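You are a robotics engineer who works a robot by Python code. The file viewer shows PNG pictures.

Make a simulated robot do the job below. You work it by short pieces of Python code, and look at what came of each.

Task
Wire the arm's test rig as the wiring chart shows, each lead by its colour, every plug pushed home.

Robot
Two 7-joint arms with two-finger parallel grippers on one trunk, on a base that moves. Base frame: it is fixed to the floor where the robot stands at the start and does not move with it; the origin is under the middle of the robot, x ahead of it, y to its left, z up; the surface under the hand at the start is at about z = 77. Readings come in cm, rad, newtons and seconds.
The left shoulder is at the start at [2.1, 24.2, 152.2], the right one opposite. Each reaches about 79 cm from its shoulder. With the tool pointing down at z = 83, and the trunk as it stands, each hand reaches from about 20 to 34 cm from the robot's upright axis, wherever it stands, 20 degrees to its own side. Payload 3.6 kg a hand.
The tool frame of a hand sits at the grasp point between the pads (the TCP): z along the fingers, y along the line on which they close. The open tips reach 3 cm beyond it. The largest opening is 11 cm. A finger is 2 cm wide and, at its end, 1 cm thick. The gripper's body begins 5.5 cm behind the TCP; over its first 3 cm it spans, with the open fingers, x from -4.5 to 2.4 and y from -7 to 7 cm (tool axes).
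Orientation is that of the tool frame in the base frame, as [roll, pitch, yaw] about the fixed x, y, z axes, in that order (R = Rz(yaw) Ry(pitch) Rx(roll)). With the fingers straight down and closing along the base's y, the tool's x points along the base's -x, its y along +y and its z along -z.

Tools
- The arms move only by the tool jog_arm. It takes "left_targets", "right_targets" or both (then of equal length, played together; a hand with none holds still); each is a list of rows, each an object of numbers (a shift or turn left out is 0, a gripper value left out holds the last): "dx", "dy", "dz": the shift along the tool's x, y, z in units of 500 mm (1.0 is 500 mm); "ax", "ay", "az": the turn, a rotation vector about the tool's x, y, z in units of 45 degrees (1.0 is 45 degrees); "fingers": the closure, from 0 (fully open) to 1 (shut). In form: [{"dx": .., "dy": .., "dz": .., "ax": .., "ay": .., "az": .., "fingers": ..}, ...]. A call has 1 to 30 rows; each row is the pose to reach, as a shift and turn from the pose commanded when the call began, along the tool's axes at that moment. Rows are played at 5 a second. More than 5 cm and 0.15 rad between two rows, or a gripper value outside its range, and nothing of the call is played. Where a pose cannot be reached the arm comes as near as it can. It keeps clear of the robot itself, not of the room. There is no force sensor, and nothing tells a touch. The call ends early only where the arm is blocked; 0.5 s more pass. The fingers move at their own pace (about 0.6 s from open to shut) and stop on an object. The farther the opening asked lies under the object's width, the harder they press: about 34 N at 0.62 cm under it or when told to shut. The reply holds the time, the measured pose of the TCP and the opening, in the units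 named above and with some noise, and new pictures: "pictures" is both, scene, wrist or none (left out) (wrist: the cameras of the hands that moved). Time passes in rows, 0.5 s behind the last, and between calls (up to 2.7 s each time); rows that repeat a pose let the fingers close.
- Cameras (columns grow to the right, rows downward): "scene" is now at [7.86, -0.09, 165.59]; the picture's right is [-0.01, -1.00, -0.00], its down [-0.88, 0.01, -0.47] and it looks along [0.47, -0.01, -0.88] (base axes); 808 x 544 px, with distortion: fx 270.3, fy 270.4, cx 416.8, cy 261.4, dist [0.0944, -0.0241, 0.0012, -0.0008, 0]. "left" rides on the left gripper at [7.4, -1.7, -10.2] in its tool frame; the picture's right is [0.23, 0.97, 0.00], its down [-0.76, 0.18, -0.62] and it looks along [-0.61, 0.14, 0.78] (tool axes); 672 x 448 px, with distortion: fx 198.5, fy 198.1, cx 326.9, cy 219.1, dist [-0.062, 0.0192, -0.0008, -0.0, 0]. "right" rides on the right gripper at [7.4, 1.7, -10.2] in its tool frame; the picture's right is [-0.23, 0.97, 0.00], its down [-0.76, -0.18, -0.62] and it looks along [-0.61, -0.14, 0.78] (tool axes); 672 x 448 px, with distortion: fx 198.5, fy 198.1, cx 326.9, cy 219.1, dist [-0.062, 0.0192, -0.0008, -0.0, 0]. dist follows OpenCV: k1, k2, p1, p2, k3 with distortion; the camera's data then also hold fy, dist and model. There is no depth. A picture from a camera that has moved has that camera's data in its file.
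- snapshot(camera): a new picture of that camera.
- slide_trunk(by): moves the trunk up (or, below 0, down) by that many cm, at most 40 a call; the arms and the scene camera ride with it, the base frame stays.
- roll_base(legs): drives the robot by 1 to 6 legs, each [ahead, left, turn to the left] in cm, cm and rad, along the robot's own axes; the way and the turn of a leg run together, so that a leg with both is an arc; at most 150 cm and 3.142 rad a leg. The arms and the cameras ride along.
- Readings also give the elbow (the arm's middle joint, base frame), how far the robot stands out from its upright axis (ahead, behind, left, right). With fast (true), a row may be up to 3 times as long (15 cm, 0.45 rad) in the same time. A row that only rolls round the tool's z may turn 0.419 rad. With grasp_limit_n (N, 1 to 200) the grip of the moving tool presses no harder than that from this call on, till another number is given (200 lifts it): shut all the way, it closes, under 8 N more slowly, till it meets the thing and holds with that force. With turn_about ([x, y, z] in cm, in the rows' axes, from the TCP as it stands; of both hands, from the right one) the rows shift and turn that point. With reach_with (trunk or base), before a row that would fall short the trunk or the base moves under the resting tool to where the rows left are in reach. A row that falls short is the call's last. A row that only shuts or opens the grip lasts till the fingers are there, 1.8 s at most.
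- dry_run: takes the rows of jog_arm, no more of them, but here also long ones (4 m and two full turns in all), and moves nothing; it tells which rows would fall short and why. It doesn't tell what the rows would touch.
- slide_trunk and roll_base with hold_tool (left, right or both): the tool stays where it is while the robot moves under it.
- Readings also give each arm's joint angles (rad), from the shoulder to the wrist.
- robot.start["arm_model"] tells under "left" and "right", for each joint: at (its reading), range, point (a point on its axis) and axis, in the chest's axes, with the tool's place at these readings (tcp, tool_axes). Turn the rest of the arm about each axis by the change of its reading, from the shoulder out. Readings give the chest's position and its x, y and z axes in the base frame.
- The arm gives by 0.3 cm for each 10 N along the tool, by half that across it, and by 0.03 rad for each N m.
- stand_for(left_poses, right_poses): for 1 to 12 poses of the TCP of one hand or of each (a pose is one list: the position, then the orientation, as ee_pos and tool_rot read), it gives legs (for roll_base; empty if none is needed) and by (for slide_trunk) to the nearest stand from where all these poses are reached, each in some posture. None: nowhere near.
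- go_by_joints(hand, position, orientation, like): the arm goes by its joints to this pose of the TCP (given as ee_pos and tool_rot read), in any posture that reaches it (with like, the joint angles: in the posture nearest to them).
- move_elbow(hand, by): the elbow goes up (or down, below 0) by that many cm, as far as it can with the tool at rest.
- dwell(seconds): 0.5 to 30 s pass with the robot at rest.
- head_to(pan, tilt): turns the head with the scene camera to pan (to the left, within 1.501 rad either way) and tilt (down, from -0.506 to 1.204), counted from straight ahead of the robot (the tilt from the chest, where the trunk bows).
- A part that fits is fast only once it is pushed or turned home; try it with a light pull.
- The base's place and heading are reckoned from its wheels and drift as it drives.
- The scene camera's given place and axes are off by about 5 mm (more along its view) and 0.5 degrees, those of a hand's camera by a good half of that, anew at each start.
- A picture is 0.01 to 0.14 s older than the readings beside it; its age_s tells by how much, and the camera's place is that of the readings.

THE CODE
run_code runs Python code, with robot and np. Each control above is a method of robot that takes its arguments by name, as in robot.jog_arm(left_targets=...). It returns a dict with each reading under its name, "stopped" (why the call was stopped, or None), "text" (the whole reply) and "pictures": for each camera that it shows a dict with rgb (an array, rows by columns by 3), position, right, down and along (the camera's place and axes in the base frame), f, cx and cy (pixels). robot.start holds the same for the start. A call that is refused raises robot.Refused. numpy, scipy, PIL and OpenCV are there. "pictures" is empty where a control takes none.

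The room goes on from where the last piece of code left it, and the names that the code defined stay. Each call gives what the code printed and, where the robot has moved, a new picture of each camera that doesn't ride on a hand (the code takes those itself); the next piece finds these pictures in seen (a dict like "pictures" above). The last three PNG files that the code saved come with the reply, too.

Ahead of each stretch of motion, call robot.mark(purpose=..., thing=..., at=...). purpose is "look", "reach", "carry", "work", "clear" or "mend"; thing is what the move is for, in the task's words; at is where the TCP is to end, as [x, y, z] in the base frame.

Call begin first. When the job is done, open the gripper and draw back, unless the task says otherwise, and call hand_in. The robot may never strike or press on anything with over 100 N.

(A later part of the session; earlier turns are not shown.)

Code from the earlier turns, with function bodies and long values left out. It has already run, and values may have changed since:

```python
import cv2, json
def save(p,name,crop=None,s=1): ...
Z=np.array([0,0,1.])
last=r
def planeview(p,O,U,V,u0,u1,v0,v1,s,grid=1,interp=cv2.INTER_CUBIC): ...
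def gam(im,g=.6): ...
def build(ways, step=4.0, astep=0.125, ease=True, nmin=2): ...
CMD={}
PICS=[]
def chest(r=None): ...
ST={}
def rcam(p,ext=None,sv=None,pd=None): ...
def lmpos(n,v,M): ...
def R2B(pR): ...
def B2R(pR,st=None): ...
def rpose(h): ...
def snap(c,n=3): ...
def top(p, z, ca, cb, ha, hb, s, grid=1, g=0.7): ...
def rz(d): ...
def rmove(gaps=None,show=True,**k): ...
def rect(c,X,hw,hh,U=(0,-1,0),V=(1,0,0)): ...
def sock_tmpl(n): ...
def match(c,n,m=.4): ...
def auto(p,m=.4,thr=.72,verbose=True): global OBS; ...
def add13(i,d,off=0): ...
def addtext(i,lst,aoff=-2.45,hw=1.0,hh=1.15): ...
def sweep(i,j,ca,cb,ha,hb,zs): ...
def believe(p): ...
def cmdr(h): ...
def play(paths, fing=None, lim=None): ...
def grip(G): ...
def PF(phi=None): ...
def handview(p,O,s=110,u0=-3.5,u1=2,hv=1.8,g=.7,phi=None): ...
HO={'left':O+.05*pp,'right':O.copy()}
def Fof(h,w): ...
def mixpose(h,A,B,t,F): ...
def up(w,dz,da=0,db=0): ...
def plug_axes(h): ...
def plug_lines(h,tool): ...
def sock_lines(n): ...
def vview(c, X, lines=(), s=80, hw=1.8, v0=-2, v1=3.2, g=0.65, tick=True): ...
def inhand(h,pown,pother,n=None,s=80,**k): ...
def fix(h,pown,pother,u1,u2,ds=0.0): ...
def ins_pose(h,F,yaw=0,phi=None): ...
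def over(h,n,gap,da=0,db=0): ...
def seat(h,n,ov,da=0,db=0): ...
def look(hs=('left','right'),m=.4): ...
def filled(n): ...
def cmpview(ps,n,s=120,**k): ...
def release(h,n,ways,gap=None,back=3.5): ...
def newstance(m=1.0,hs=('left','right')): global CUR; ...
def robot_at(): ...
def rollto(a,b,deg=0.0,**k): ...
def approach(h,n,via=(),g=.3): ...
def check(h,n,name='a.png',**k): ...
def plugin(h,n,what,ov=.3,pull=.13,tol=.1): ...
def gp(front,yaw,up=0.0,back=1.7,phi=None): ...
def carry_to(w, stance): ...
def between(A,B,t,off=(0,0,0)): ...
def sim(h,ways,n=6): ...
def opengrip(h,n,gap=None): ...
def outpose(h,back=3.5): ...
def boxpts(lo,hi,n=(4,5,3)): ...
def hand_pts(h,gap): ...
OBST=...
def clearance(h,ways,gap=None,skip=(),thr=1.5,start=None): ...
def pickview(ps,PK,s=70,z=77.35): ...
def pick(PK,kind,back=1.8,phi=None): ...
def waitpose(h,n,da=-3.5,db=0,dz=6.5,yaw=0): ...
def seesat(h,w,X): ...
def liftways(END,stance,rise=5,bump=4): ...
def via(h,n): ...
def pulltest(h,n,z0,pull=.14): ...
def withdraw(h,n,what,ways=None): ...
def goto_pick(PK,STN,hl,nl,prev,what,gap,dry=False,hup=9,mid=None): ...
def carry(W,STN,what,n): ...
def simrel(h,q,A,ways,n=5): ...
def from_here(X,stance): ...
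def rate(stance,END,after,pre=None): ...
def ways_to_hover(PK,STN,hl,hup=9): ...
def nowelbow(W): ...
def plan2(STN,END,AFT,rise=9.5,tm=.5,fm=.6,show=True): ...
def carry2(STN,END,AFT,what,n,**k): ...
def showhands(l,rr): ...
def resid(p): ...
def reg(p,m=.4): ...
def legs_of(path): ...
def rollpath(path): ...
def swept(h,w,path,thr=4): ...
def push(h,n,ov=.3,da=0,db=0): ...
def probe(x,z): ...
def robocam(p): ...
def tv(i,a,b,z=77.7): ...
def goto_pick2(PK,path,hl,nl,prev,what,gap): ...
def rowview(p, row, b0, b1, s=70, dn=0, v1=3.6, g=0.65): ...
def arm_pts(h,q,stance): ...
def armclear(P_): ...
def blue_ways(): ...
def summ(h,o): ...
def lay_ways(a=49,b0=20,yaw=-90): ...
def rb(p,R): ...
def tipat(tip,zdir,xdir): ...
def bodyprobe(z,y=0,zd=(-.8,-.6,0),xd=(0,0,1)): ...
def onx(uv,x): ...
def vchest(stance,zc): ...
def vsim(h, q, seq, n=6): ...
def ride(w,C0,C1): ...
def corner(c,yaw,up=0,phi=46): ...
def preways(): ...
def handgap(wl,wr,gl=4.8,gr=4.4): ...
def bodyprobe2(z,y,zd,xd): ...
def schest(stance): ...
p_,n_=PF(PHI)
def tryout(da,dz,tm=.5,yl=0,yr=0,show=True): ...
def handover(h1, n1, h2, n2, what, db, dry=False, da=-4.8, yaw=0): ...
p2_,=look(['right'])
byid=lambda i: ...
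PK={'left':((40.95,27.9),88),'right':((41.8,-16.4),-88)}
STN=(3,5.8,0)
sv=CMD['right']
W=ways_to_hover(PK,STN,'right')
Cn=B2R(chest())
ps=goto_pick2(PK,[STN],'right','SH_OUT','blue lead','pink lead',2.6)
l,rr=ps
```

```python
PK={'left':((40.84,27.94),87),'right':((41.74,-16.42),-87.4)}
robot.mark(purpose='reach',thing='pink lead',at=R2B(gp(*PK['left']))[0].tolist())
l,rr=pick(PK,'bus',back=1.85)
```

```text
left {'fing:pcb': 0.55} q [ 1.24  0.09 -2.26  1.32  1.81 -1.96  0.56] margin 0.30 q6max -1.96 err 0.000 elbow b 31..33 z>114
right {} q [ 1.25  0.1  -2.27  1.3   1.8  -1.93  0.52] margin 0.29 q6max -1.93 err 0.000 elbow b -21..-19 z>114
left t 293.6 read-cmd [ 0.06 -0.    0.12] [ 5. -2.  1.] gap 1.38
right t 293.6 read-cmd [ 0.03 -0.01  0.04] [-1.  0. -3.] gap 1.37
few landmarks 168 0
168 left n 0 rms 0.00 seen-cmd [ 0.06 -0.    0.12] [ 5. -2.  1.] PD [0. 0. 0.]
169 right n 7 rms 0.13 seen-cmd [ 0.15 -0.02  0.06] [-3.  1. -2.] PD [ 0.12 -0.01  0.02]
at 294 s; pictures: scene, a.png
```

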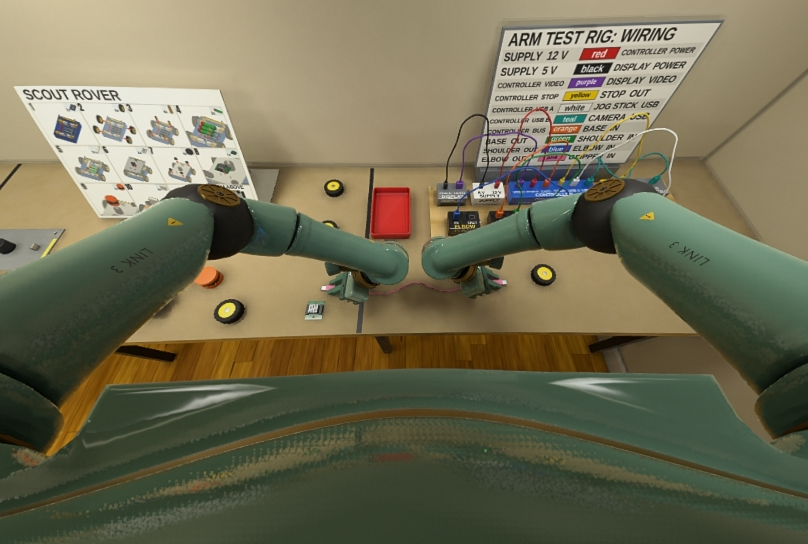

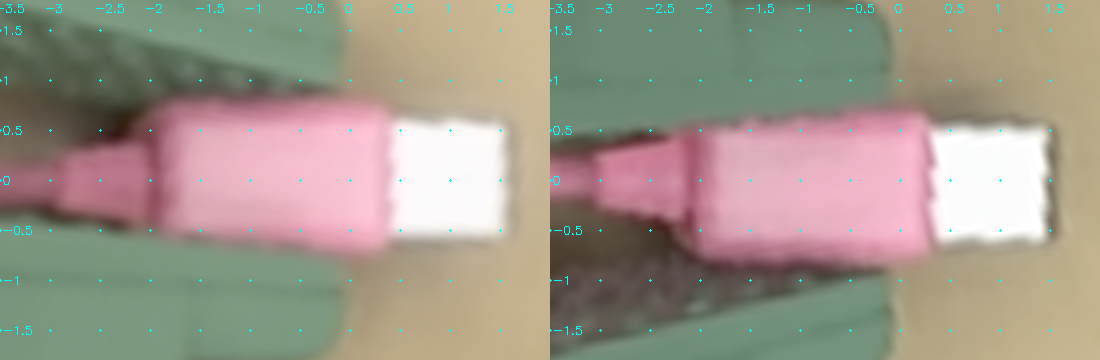

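```python
HO['left']=HO['left']+.15*p_; HO['right']=HO['right']+.08*p_
print([(p['id'],p['cam'],p['rd']['time']) for p in PICS[-14:]])
def rc_scene(p):
    c=dict(p); st=ST[p['st']]; R=np.c_[p['right'],p['down'],p['along']]; x,R=B2R((np.array(p['position'],float),R),st); c['position']=x; c['right'],c['down'],c['along']=R.T; return c
sc=snap('scene')
ims=[]
for a_ in(54,57,60):
    ims.append(np.hstack([gam(planeview(c,[a_,0,0],[0,-1,0],Z,0,42,79,104,14,5),.7) for c in(rcam(byid(167)),rcam(byid(169)))]))
save(np.vstack(ims),'a.png')
save(np.hstack([gam(byid(162)['rgb'],.7),gam(byid(169)['rgb'],.7)]),'b.png')
```

```text
[(156, 'right', 273.4), (157, 'left', 275.2), (158, 'left', 275.8), (159, 'left', 279.9), (160, 'right', 279.9), (161, 'right', 281.8), (162, 'left', 281.8), (163, 'left', 281.8), (164, 'right', 281.8), (165, 'right', 282.5), (166, 'left', 290.9), (167, 'right', 290.9), (168, 'left', 293.6), (169, 'right', 293.6)]
at 294 s; pictures: a.png, b.png
```

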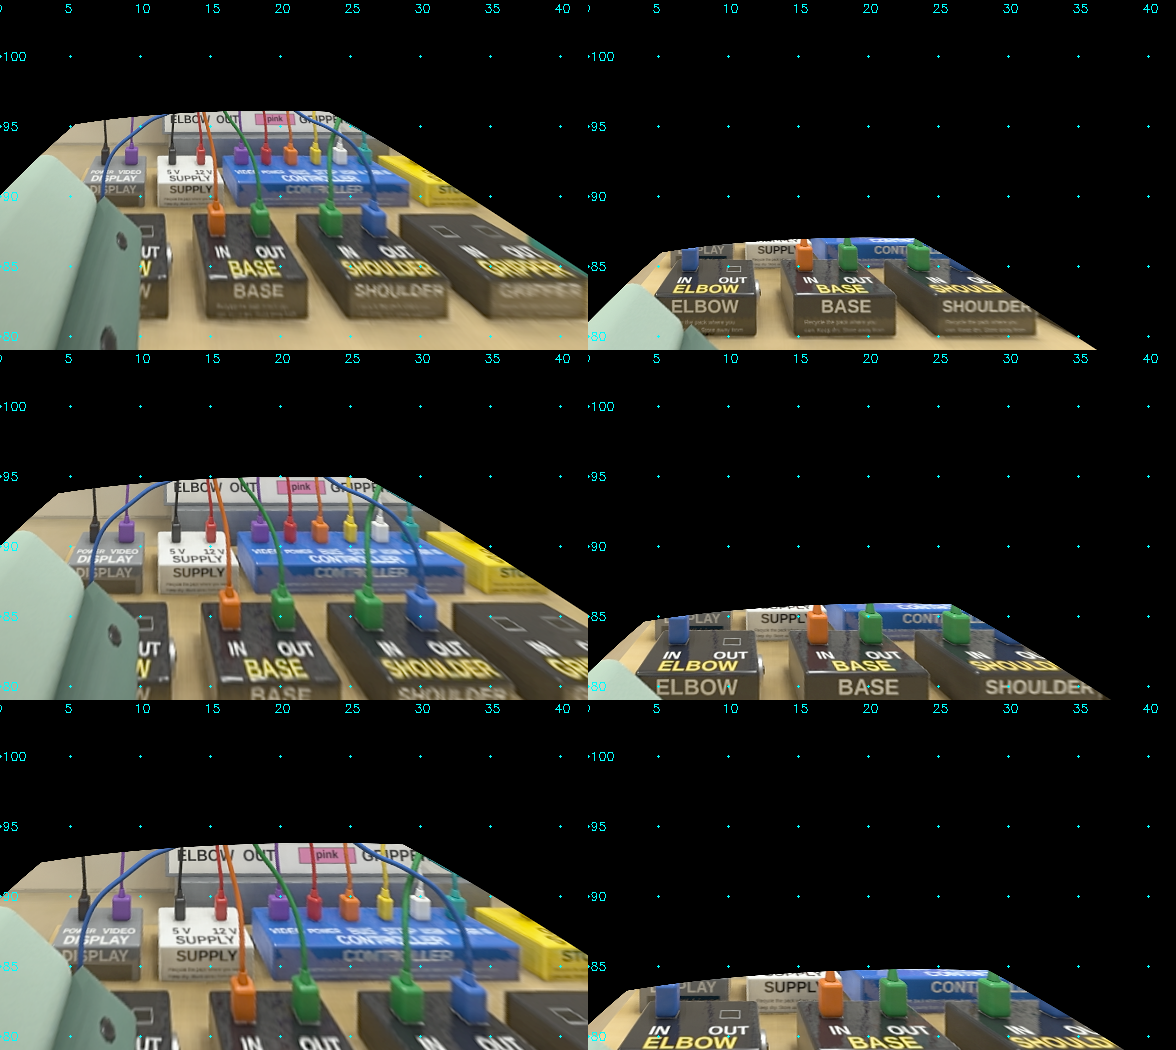

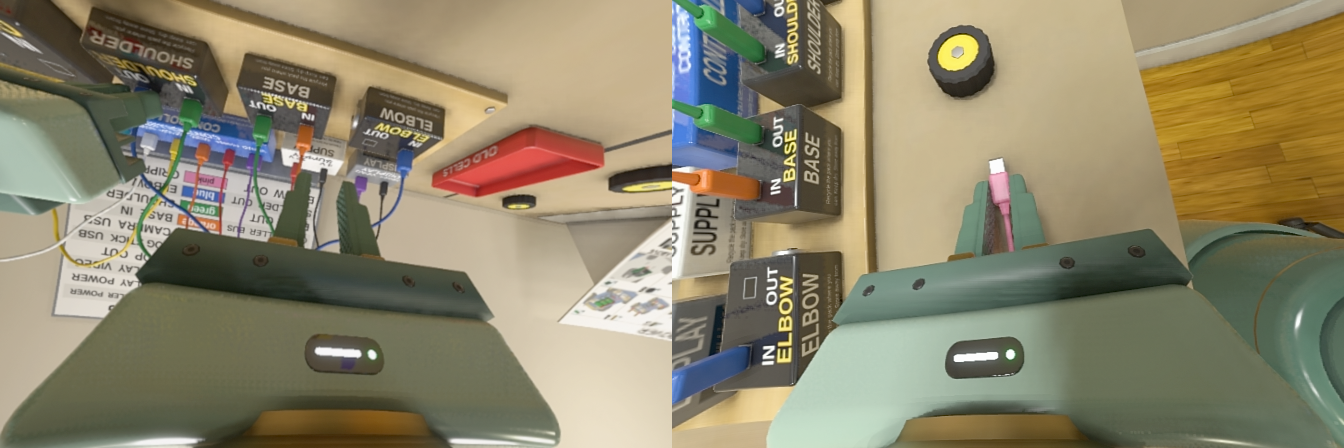

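```python
believe(l);believe(rr)
OBST['bluearch']=((56,-29,91),(60,-9,97))
STN=(1.2,-25.2,0)
END={'left':waitpose('left','EL_OUT',da=-6,dz=6.5),'right':waitpose('right','GR_IN',da=-6,db=11.3,dz=6.5)}
AFT={'left':[via('left','EL_OUT')[0],seat('left','EL_OUT',.5)],'right':[waitpose('right','GR_IN'),seat('right','GR_IN',.5)]}
rate(STN,END,AFT)
W=liftways(END,STN)
for h in W: print(h,clearance(h,W[h],skip=['table'],thr=2.5),swept(h,W[h][-1],[STN],3),Fof(h,W[h][-1]).round(1))
ps_,_=build({h:[cmdr(h)]+W[h] for h in W},3,.1)
print([round(float(np.linalg.norm(Fof('left',a)-Fof('right',b))),1) for a,b in zip(ps_['left'],ps_['right'])])
print([round(float(handgap(a,b,1.4,1.4)),1) for a,b in zip(ps_['left'],ps_['right'])])
rmove(**W,frm='cmd',dry=True)
```

```text
(1.2, -25.2, 0)  | l mar 0.35 q4 1.34 q6 -1.05 err 0.000 elb 11 | r mar 0.35 q4 1.30 q6 -1.02 err 0.000 elb -64
left {'fing:pcb': 1.17} {'fing:bluearch': 1.9} [55.6 21.3 88.2]
right {} {'fing:bluearch': 1.03} [55.7  2.4 88.2]
[44.3, 43.6, 42.3, 41.0, 39.9, 38.8, 37.8, 36.8, 35.8, 34.8, 33.7, 32.6, 31.5, 30.3, 29.1, 27.9, 26.7, 25.5, 24.3, 23.2, 22.1, 21.0, 19.9, 19.2, 18.9]
[1.5, 1.2, 1.2, 1.1, 1.1, 1.0, 1.1, 1.3, 1.2, 0.8, 1.5, 2.4, 3.4, 4.4, 5.3, 6.2, 7.0, 7.7, 8.4, 8.5, 8.5, 8.4, 8.3, 8.2, 8.2]
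left q [ 1.2   0.65 -1.78  1.87  0.64 -1.4   2.05] margin 0.35 q6max -1.40 err 0.000 elbow b 31..47 z>114
right q [ 1.26  0.28 -1.86  1.67  0.78 -1.54  2.22] margin 0.35 q6max -1.52 err 0.000 elbow b -27..-20 z>114
DRY 21 every row is in reach
at 294 s; pictures: scene
```

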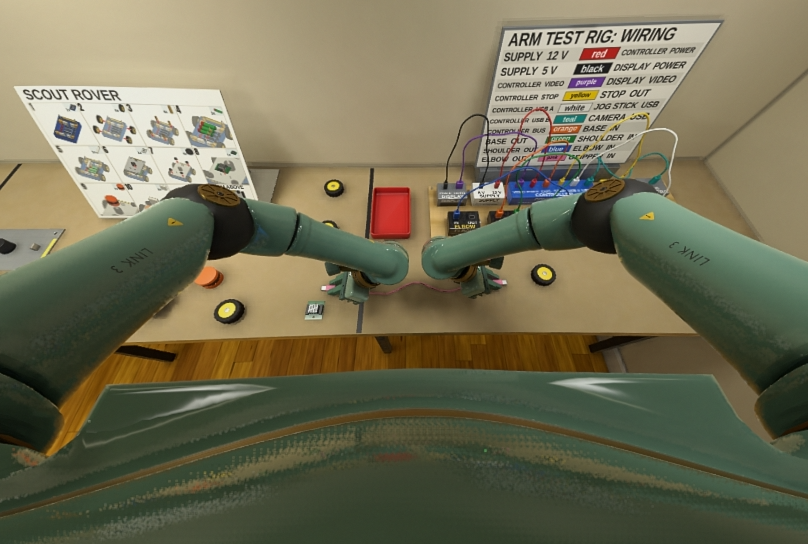

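```python
W['right'][1]=up(W['right'][1],0,0,-2.0); W['left'][1]=up(W['left'][1],0,0,.5)
ps_,_=build({h:[cmdr(h)]+W[h] for h in W},3,.1)
wd=[round(float(np.linalg.norm((a[0]-19*a[1][:,2])-(b[0]-19*b[1][:,2]))),1) for a,b in zip(ps_['left'],ps_['right'])]; print(wd)
print([round(float(np.linalg.norm(Fof('left',a)-Fof('right',b))),1) for a,b in zip(ps_['left'],ps_['right'])])
assert min(wd)>9.5
robot.mark(purpose='carry',thing='pink lead',at=R2B(seat('left','EL_OUT',0))[0].tolist())
rmove(**W,frm='cmd'); rollpath([(1.2,-3,0),STN]); l,rr=newstance(m=1.2); showhands(l,rr)
for h in('left','right'): print(h,Fof(h,cmdr(h)).round(2))
save(np.hstack([gam(l['rgb'],.7)[::-1,::-1],gam(rr['rgb'],.7)[::-1,::-1]]),'b.png')
```

```text
[10.1, 9.4, 9.0, 9.9, 10.9, 12.2, 13.4, 14.8, 16.1, 17.4, 18.6, 19.8, 20.7, 21.5, 22.1, 22.6, 22.8, 22.9, 22.7, 22.3, 21.8, 21.0, 20.0, 19.2, 18.8]
[44.3, 43.6, 42.5, 41.5, 40.7, 39.9, 39.2, 38.4, 37.6, 36.8, 35.9, 35.0, 34.0, 32.8, 31.6, 30.3, 29.0, 27.6, 26.2, 24.8, 23.3, 21.9, 20.4, 19.3, 18.9]
Traceback (most recent call last):
  File "code131", line 5, in <module>
    assert min(wd)>9.5
           ^^^^^^^^^^^
AssertionError
at 294 s; pictures: none, as the robot has not moved
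```

```python
for h in W:
    g=cmdr(h); W[h][0]=mixpose(h,g,W[h][-1],.05,Fof(h,W[h][0]))
ps_,_=build({h:[cmdr(h)]+W[h] for h in W},3,.1)
wd=[round(float(np.linalg.norm((a[0]-19*a[1][:,2])-(b[0]-19*b[1][:,2]))),1) for a,b in zip(ps_['left'],ps_['right'])]; print(wd)
print([clearance(h,W[h],skip=['table'],thr=2) for h in W],[round(float(Fof('left',a)[2]),1) for a in ps_['left'][:5]])
assert min(wd)>9.8
robot.mark(purpose='carry',thing='pink lead',at=R2B(seat('left','EL_OUT',0))[0].tolist())
rmove(**W,frm='cmd'); rollpath([(1.2,-3,0),STN]); l,rr=newstance(m=1.2); showhands(l,rr)
for h in('left','right'): print(h,Fof(h,cmdr(h)).round(2))
save(np.hstack([gam(l['rgb'],.7)[::-1,::-1],gam(rr['rgb'],.7)[::-1,::-1]]),'b.png')
```

```text
[10.5, 10.9, 11.7, 12.7, 13.8, 14.9, 16.0, 17.1, 18.2, 19.2, 20.1, 20.9, 21.6, 22.1, 22.5, 22.7, 22.7, 22.5, 22.2, 21.6, 20.9, 19.9, 19.2, 18.8]
[{'fing:pcb': 1.18}, {}] [78.9, 81.8, 83.8, 85.3, 86.5]
left t 298.0 err [ 0.1   0.23 -0.05] [-7.  1. -0.] gap 1.38 q [ 1.18  0.66 -1.76  1.87  0.63 -1.4   2.04]
right t 298.0 err [-0.46 -0.21 -0.12] [ 5.  1. -2.] gap 1.37 q [ 1.22  0.3  -1.82  1.69  0.76 -1.56  2.2 ]
roll t 300.8 None [  0.98 -25.03   0.02]
171 left n 13 rms 0.08 PD [-0.01 -0.04 -0.03]
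172 right n 22 rms 0.09 PD [ 0.07  0.15 -0.01]
stance 20 [-0.143  1.7    0.048] robot [  0.88 -25.32   0.22]
left [53.48 -9.69 88.12]
right [ 53.4  -28.66  88.1 ]
at 301 s; pictures: scene, a.png, b.png
```

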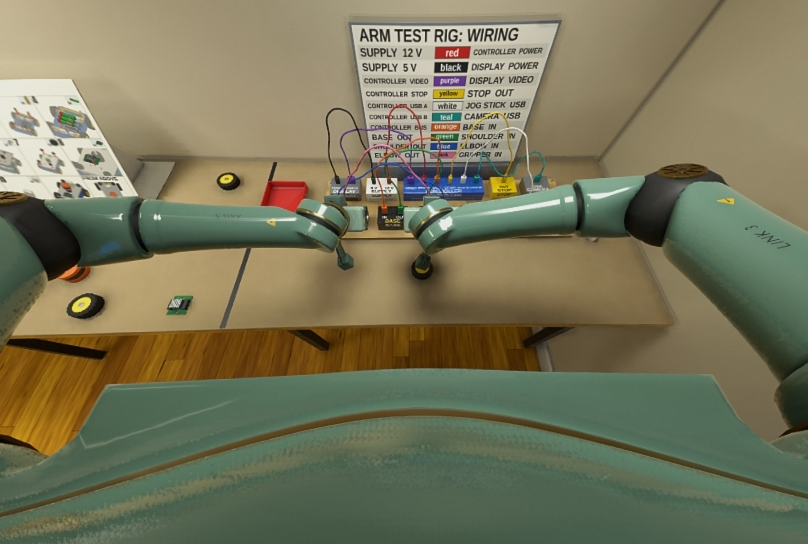

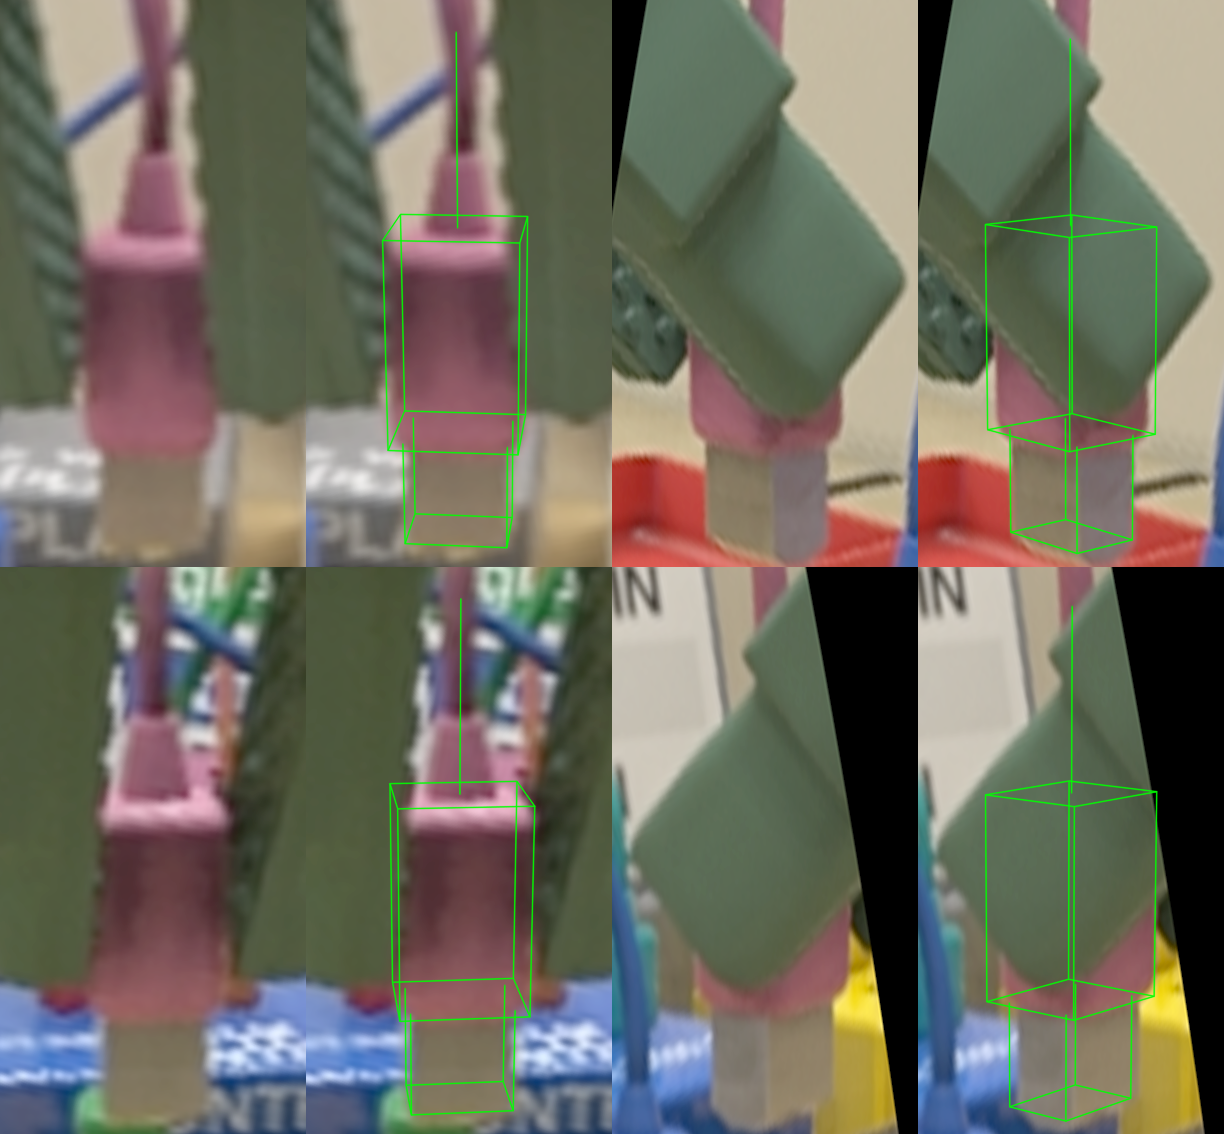

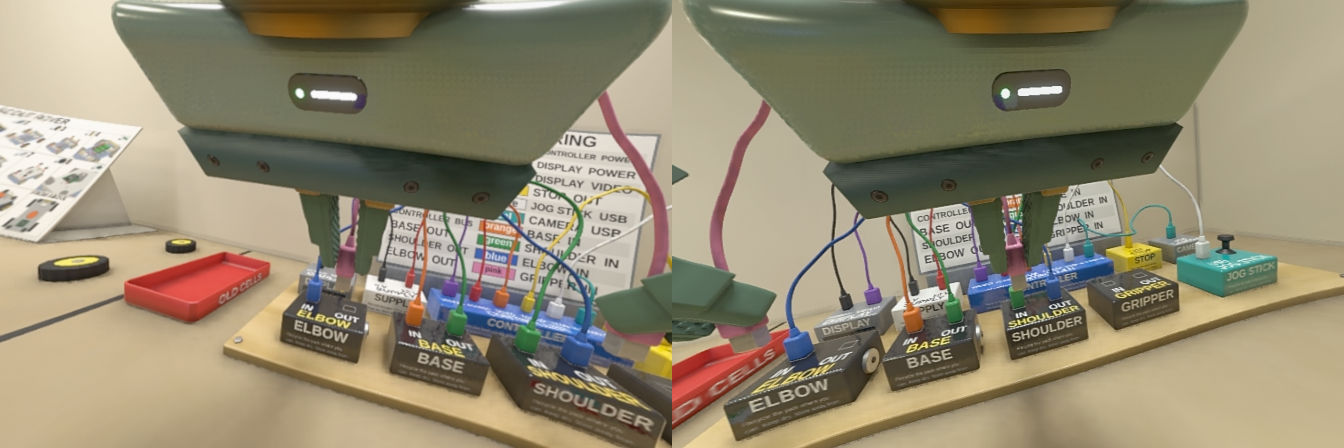

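```python
fix('left',l,rr,0.0,0.017,0.04); fix('right',rr,l,0.0,0.09,0.04)
V=[waitpose('left','EL_OUT',da=-2.6,dz=5.2),over('left','EL_OUT',2.7,da=-.4)]
print(clearance('left',V+[over('left','EL_OUT',1.6),seat('left','EL_OUT',0)],thr=2))
robot.mark(purpose='carry',thing='pink lead',at=R2B(seat('left','EL_OUT',0))[0].tolist())
approach('left','EL_OUT',V,g=.35); po,pt=check('left','EL_OUT',v0=-2.6,v1=.6)
save(np.hstack([gam(po['rgb'],.7)[::-1,::-1],gam(pt['rgb'],.7)[::-1,::-1]]),'b.png')
```

```text
left dy 0.003 dn -0.025 y 0.043 n over corner 0.4 s 2.04
right dy 0.014 dn 0.129 y -0.026 n over corner 0.554 s 1.97
{'fing:front': 0.63, 'fing:bluearch': -0.03, 'fing:EL_IN': 1.86, 'body:bluearch': -0.79}
left t 302.5 err [-0.   -0.09  0.03] [3. 8. 2.] gap 1.38 q [ 1.16  0.5  -1.78  1.48  0.57 -1.11  1.9 ]
173 left n 7 rms 0.17 seen-cmd [ 0.02 -0.08  0.  ] [4. 5. 1.] PD [ 0.02  0.01 -0.03]
174 right n 18 rms 0.09 seen-cmd [-0.02 -0.05 -0.02] [ 1. -2. -0.] PD [ 0.05  0.15 -0.02]
tip-socket [-0.009 -0.061  0.338]
at 303 s; pictures: scene, a.png, b.png
```

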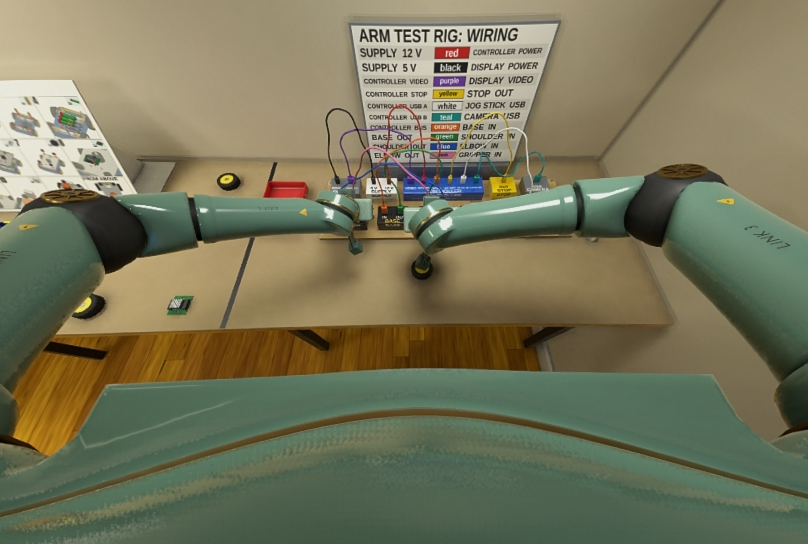

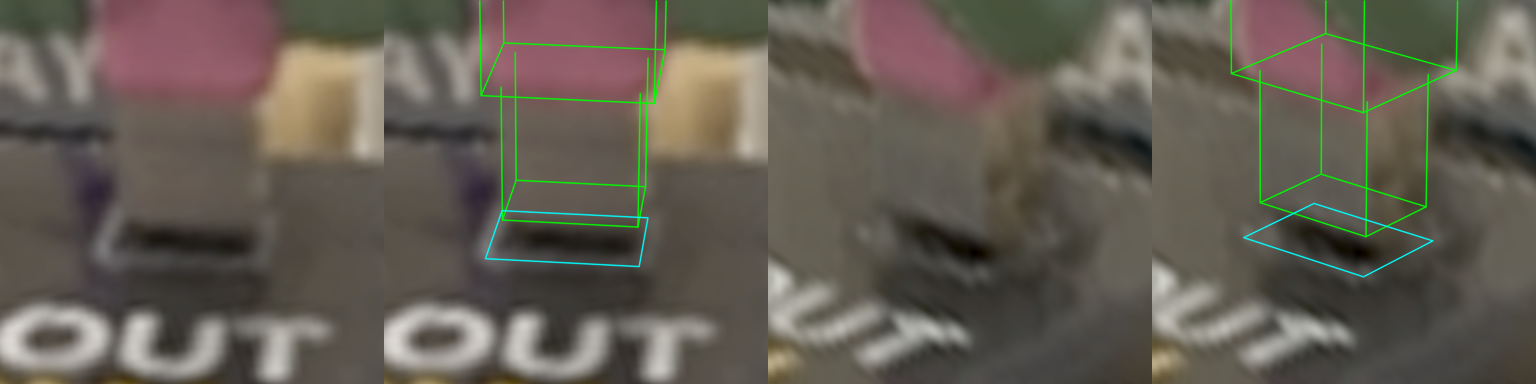

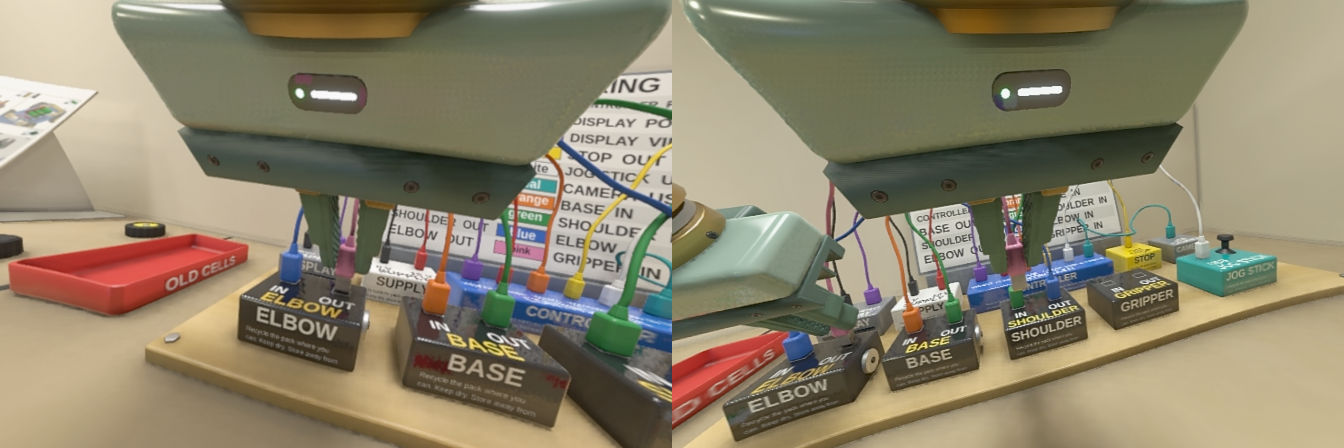

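```python
ok=plugin('left','EL_OUT','pink lead',ov=.55,pull=.2,tol=.16); print(ok)
p=PICS[-1]; save(rowview(p,'F',-4,-19,s=100,dn=.62,v1=3.0),'b.png')
```

```text
left t 304.2 read-cmd [-0.15 -0.14  0.53] [ -3. -11.   0.] gap 1.38
175 left n 6 rms 0.11 seen-cmd [-0.21 -0.01  0.6 ] [ -3. -11.   0.] PD [-0.05  0.12  0.08]
PUSH F-socket [ 0.016 -0.024  0.082]
left t 304.7 read-cmd [ 0.07 -0.14 -0.25] [-3. -2.  1.] gap 1.38
176 left n 6 rms 0.07 seen-cmd [ 0.01 -0.02 -0.17] [-3. -2.  1.] PD [-0.06  0.12  0.08]
PULL F-socket [ 0.021 -0.025  0.088] rise 0.006
True
at 305 s; pictures: scene, a.png, b.png
```

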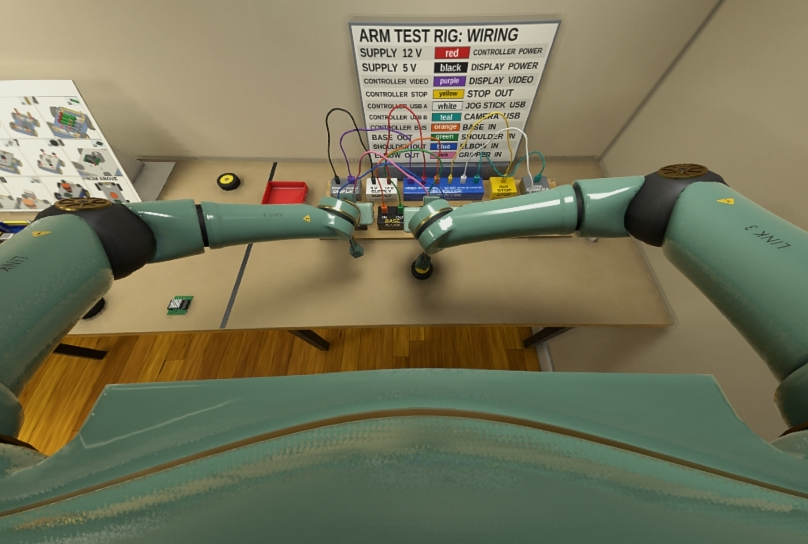

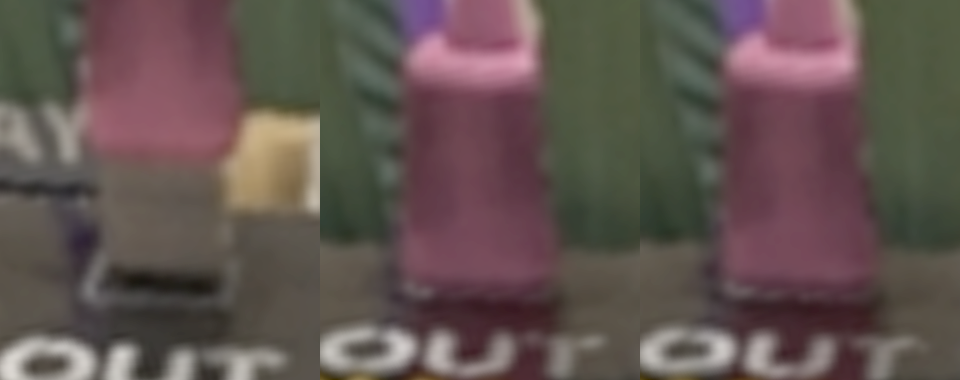

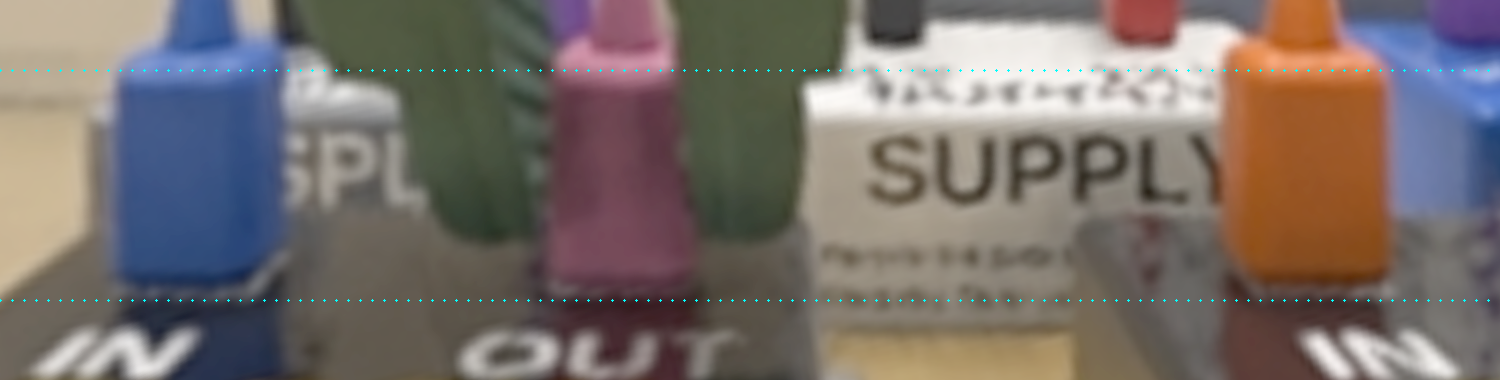

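```python
believe(pt)
handover('left','EL_OUT','right','GR_IN','pink lead',db=19,da=-6.5,dry=True)
handover('left','EL_OUT','right','GR_IN','pink lead',db=19,da=-6.5)
po,pt=check('right','GR_IN',v0=-2.6,v1=.6)
save(np.hstack([gam(pt['rgb'],.7)[::-1,::-1],gam(po['rgb'],.7)[::-1,::-1]]),'b.png')
```

```text
{'fing:front': 1.39, 'fing:bluearch': 1.98, 'fing:EL_IN': 1.45, 'fing:EL_INcable': 2.05, 'body:bluearch': -0.15} {'fing:bluearch': 1.92}
[9.3, 11.3, 13.3, 15.0, 16.2, 16.0, 13.9, 11.8, 9.6, 8.4, 8.6, 8.8]
left q [ 1.11  0.32 -1.68  1.7   0.72 -1.62  2.11] margin 0.72 q6max -1.10 err 0.000 elbow b 6..13 z>112
right q [ 1.23  0.49 -1.89  1.48  0.57 -1.08  1.98] margin 0.67 q6max -1.08 err 0.000 elbow b -64..-56 z>115
DRY 12 every row is in reach
{'fing:front': 1.39, 'fing:bluearch': 1.98, 'fing:EL_IN': 1.45, 'fing:EL_INcable': 2.05, 'body:bluearch': -0.15} {'fing:bluearch': 1.92}
[9.3, 11.3, 13.3, 15.0, 16.2, 16.0, 13.9, 11.8, 9.6, 8.4, 8.6, 8.8]
left t 305.8 read-cmd [ 0.09 -0.11 -0.05] [-4. -7. -0.] gap 2.19
left t 308.6 err [-0.06 -0.02 -0.06] [-3. -8. -0.] gap 2.19 q [ 1.12  0.32 -1.7   1.7   0.72 -1.61  2.12]
right t 308.6 err [-0.08  0.06  0.02] [-2. -2.  2.] gap 1.37 q [ 1.22  0.49 -1.88  1.48  0.57 -1.08  1.97]
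177 left n 16 rms 0.13 seen-cmd [-0.06 -0.02 -0.01] [-4. -8. -1.] PD [-0.    0.    0.05]
178 right n 9 rms 0.12 seen-cmd [-0.    0.01 -0.06] [-2. -1. -1.] PD [ 0.08 -0.05 -0.08]
tip-socket [ 0.    -0.003  0.292]
at 309 s; pictures: scene, a.png, b.png
```

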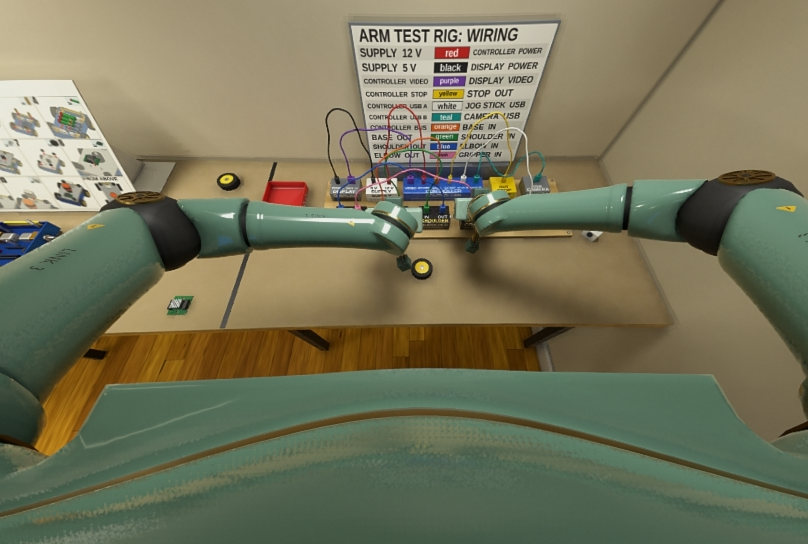

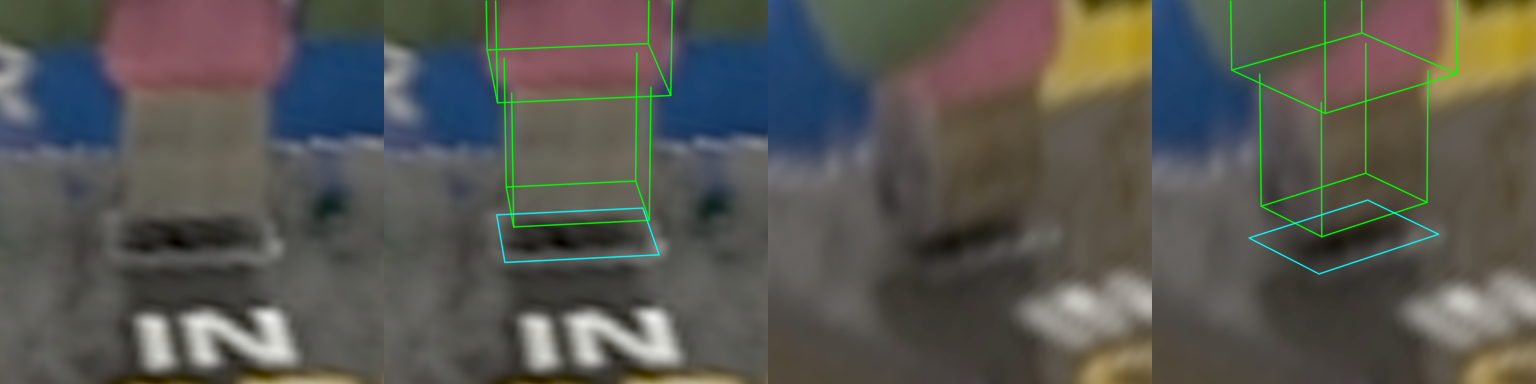

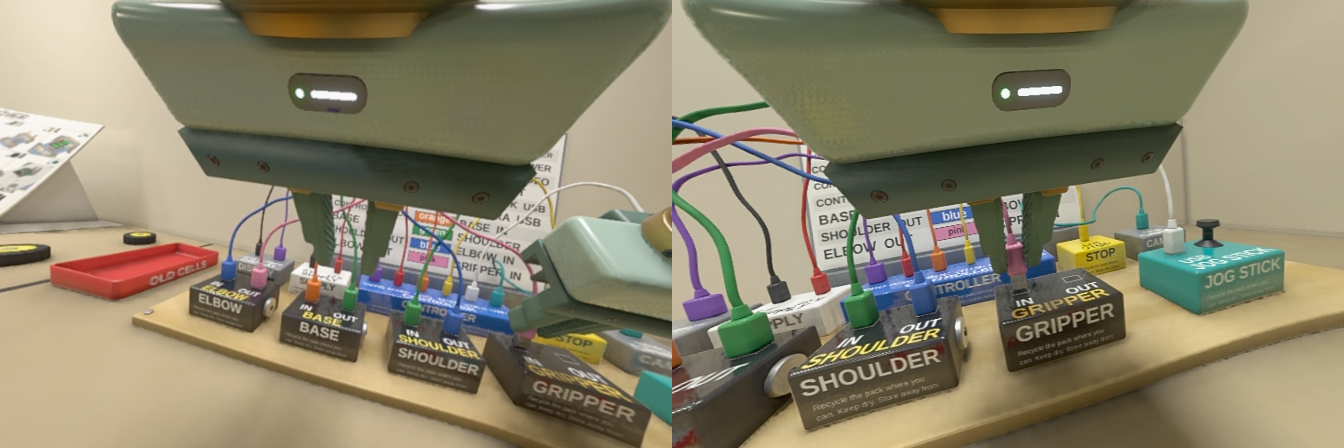

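```python
fix('right',po,pt,0.0,-0.025,-0.06)
ok=plugin('right','GR_IN','pink lead',ov=.55,pull=.2,tol=.16); print(ok)
p=PICS[-1]; save(rowview(p,'F',-27.5,-42.5,s=100,dn=.62,v1=3.0),'b.png')
```

```text
right dy -0.005 dn -0.046 y -0.031 n over corner 0.508 s 1.91
right t 310.3 read-cmd [-0.19  0.07  0.67] [  4. -10.  -1.] gap 1.37
179 right n 7 rms 0.13 seen-cmd [-0.18  0.    0.61] [  4. -10.  -2.] PD [ 0.01 -0.07 -0.05]
PUSH F-socket [0.038 0.01  0.087]
right t 310.9 read-cmd [ 0.04  0.06 -0.1 ] [5. 3. 1.] gap 1.37
180 right n 6 rms 0.10 seen-cmd [ 0.06 -0.01 -0.16] [ 6.  3. -0.] PD [ 0.01 -0.07 -0.06]
PULL F-socket [0.046 0.007 0.09 ] rise 0.004
True
at 311 s; pictures: scene, a.png, b.png
```

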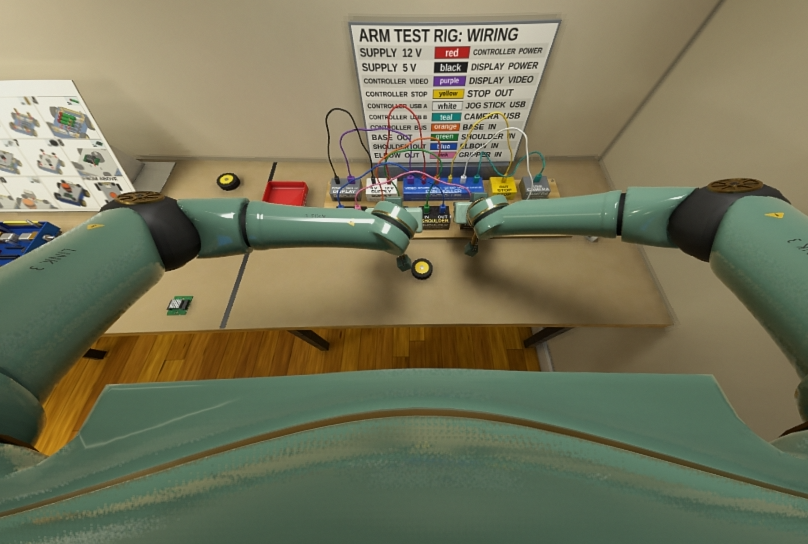

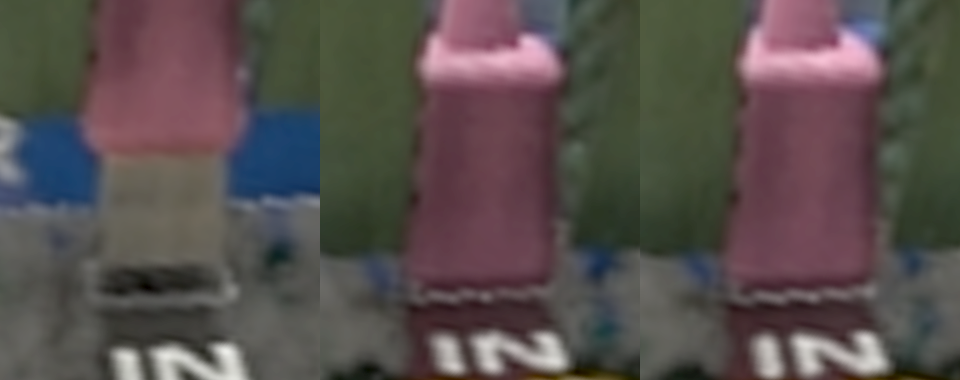

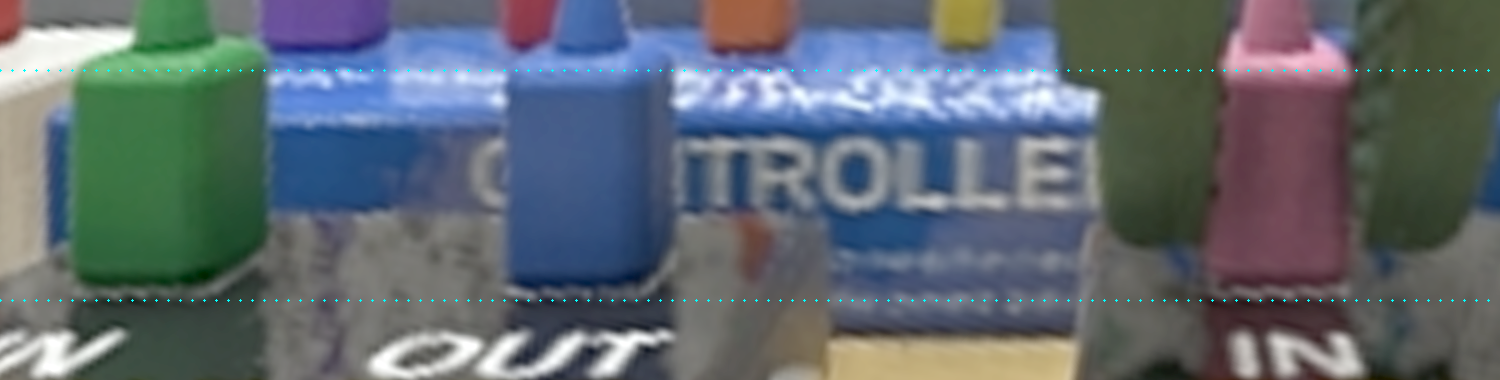

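```python
believe(pt)
sv=CMD['right']; CMD['right']=R2B(seat('right','GR_IN',-.03))
EL=ins_pose('left',[46,-16,89.5],0); ER=ins_pose('right',[46,-44,89.5],0); o=outpose('right'); g=cmdr('left')
W={'right':[o,between(o,ER,.45,(0,0,.5)),ER],'left':[between(g,EL,.2),between(g,EL,.6),EL]}
print(clearance('right',W['right'],gap=2.2,skip=['GR_IN'],thr=2.5),clearance('right',W['right'][2:],gap=11,start=W['right'][1],thr=3),clearance('left',W['left'][2:],gap=11,start=W['left'][1],thr=3))
CMD['right']=sv
rmove(**W,frm='cmd',dry=True)
robot.mark(purpose='clear',thing='pink lead',at=R2B(ER)[0].tolist()); opengrip('right','GR_IN')
rmove(**W,frm='cmd',step=3,gaps={'right':[last['right_finger_gap'],3.0,11],'left':[last['left_finger_gap'],5,11]})
ps=[]
for h in('left','right'):
    p=snap(h,8); reg(p,.5); ps.append(p)
l,rr=ps
save(np.vstack([cv2.resize(gam(p['rgb'],.7)[::-1,::-1][130:400],None,fx=2.2,fy=2.2,interpolation=cv2.INTER_CUBIC) for p in ps]),'a.png')
sc=snap('scene',6); save(cv2.resize(gam(sc['rgb'],.8)[10:250,300:600],None,fx=5,fy=5,interpolation=cv2.INTER_CUBIC),'b.png')
print(last['text'])
```

```text
{'fing:front': 1.29} {} {}
left q [ 1.06  0.53 -1.72  2.06  0.71 -1.82  2.26] margin 0.45 q6max -1.61 err 0.000 elbow b 6..12 z>112
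right q [ 1.18  0.83 -1.87  2.17  0.57 -1.54  2.19] margin 0.34 q6max -1.07 err 0.000 elbow b -71..-61 z>115
DRY 6 every row is in reach
right t 311.6 read-cmd [ 0.21 -0.09  0.26] [5. 7. 2.] gap 2.19
left t 313.6 err [0.09 0.03 0.02] [-3. -1.  1.] gap 10.98 q [ 1.05  0.53 -1.7   2.07  0.71 -1.83  2.25]
right t 313.6 err [ 0.04 -0.14  0.25] [5. 6. 6.] gap 11.0 q [ 1.22  0.84 -1.9   2.18  0.58 -1.52  2.2 ]
time: 313.6
left_ee_pos: [47.26, -6.58, 93.02]
left_tool_rot: [-3.138, 0.768, -2.95]
left_finger_gap: 10.98
left_joint angles: [1.051, 0.534, -1.7, 2.066, 0.714, -1.827, 2.253]
left_elbow: [27.26, 18.57, 111.67]
right_ee_pos: [52.57, -34.17, 93.12]
right_tool_rot: [3.133, 0.763, -2.953]
right_finger_gap: 11.0
right_joint angles: [1.216, 0.841, -1.895, 2.182, 0.576, -1.524, 2.197]
right_elbow: [40.36, -63.49, 117.8]
left joints allow a turn about the tool's z of: [5.934, -2.094]
right joints allow a turn about the tool's z of: [2.443, -5.76]
trunk travel left (down, up): [-39.6, 36.7]
robot x, y, heading: [6.94, -23.69, 0.192]
stands out: [45.4, 32.2, 43.8, 52.6]
chest position: [9.78, -23.11, 128.17]
chest axes: [[0.9791, 0.1884, -0.0761], [-0.1889, 0.982, 0.0], [0.0748, 0.0144, 0.9971]]
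head pan, tilt: [-0.012, 1.079]
at 314 s; pictures: scene, a.png, b.png
```

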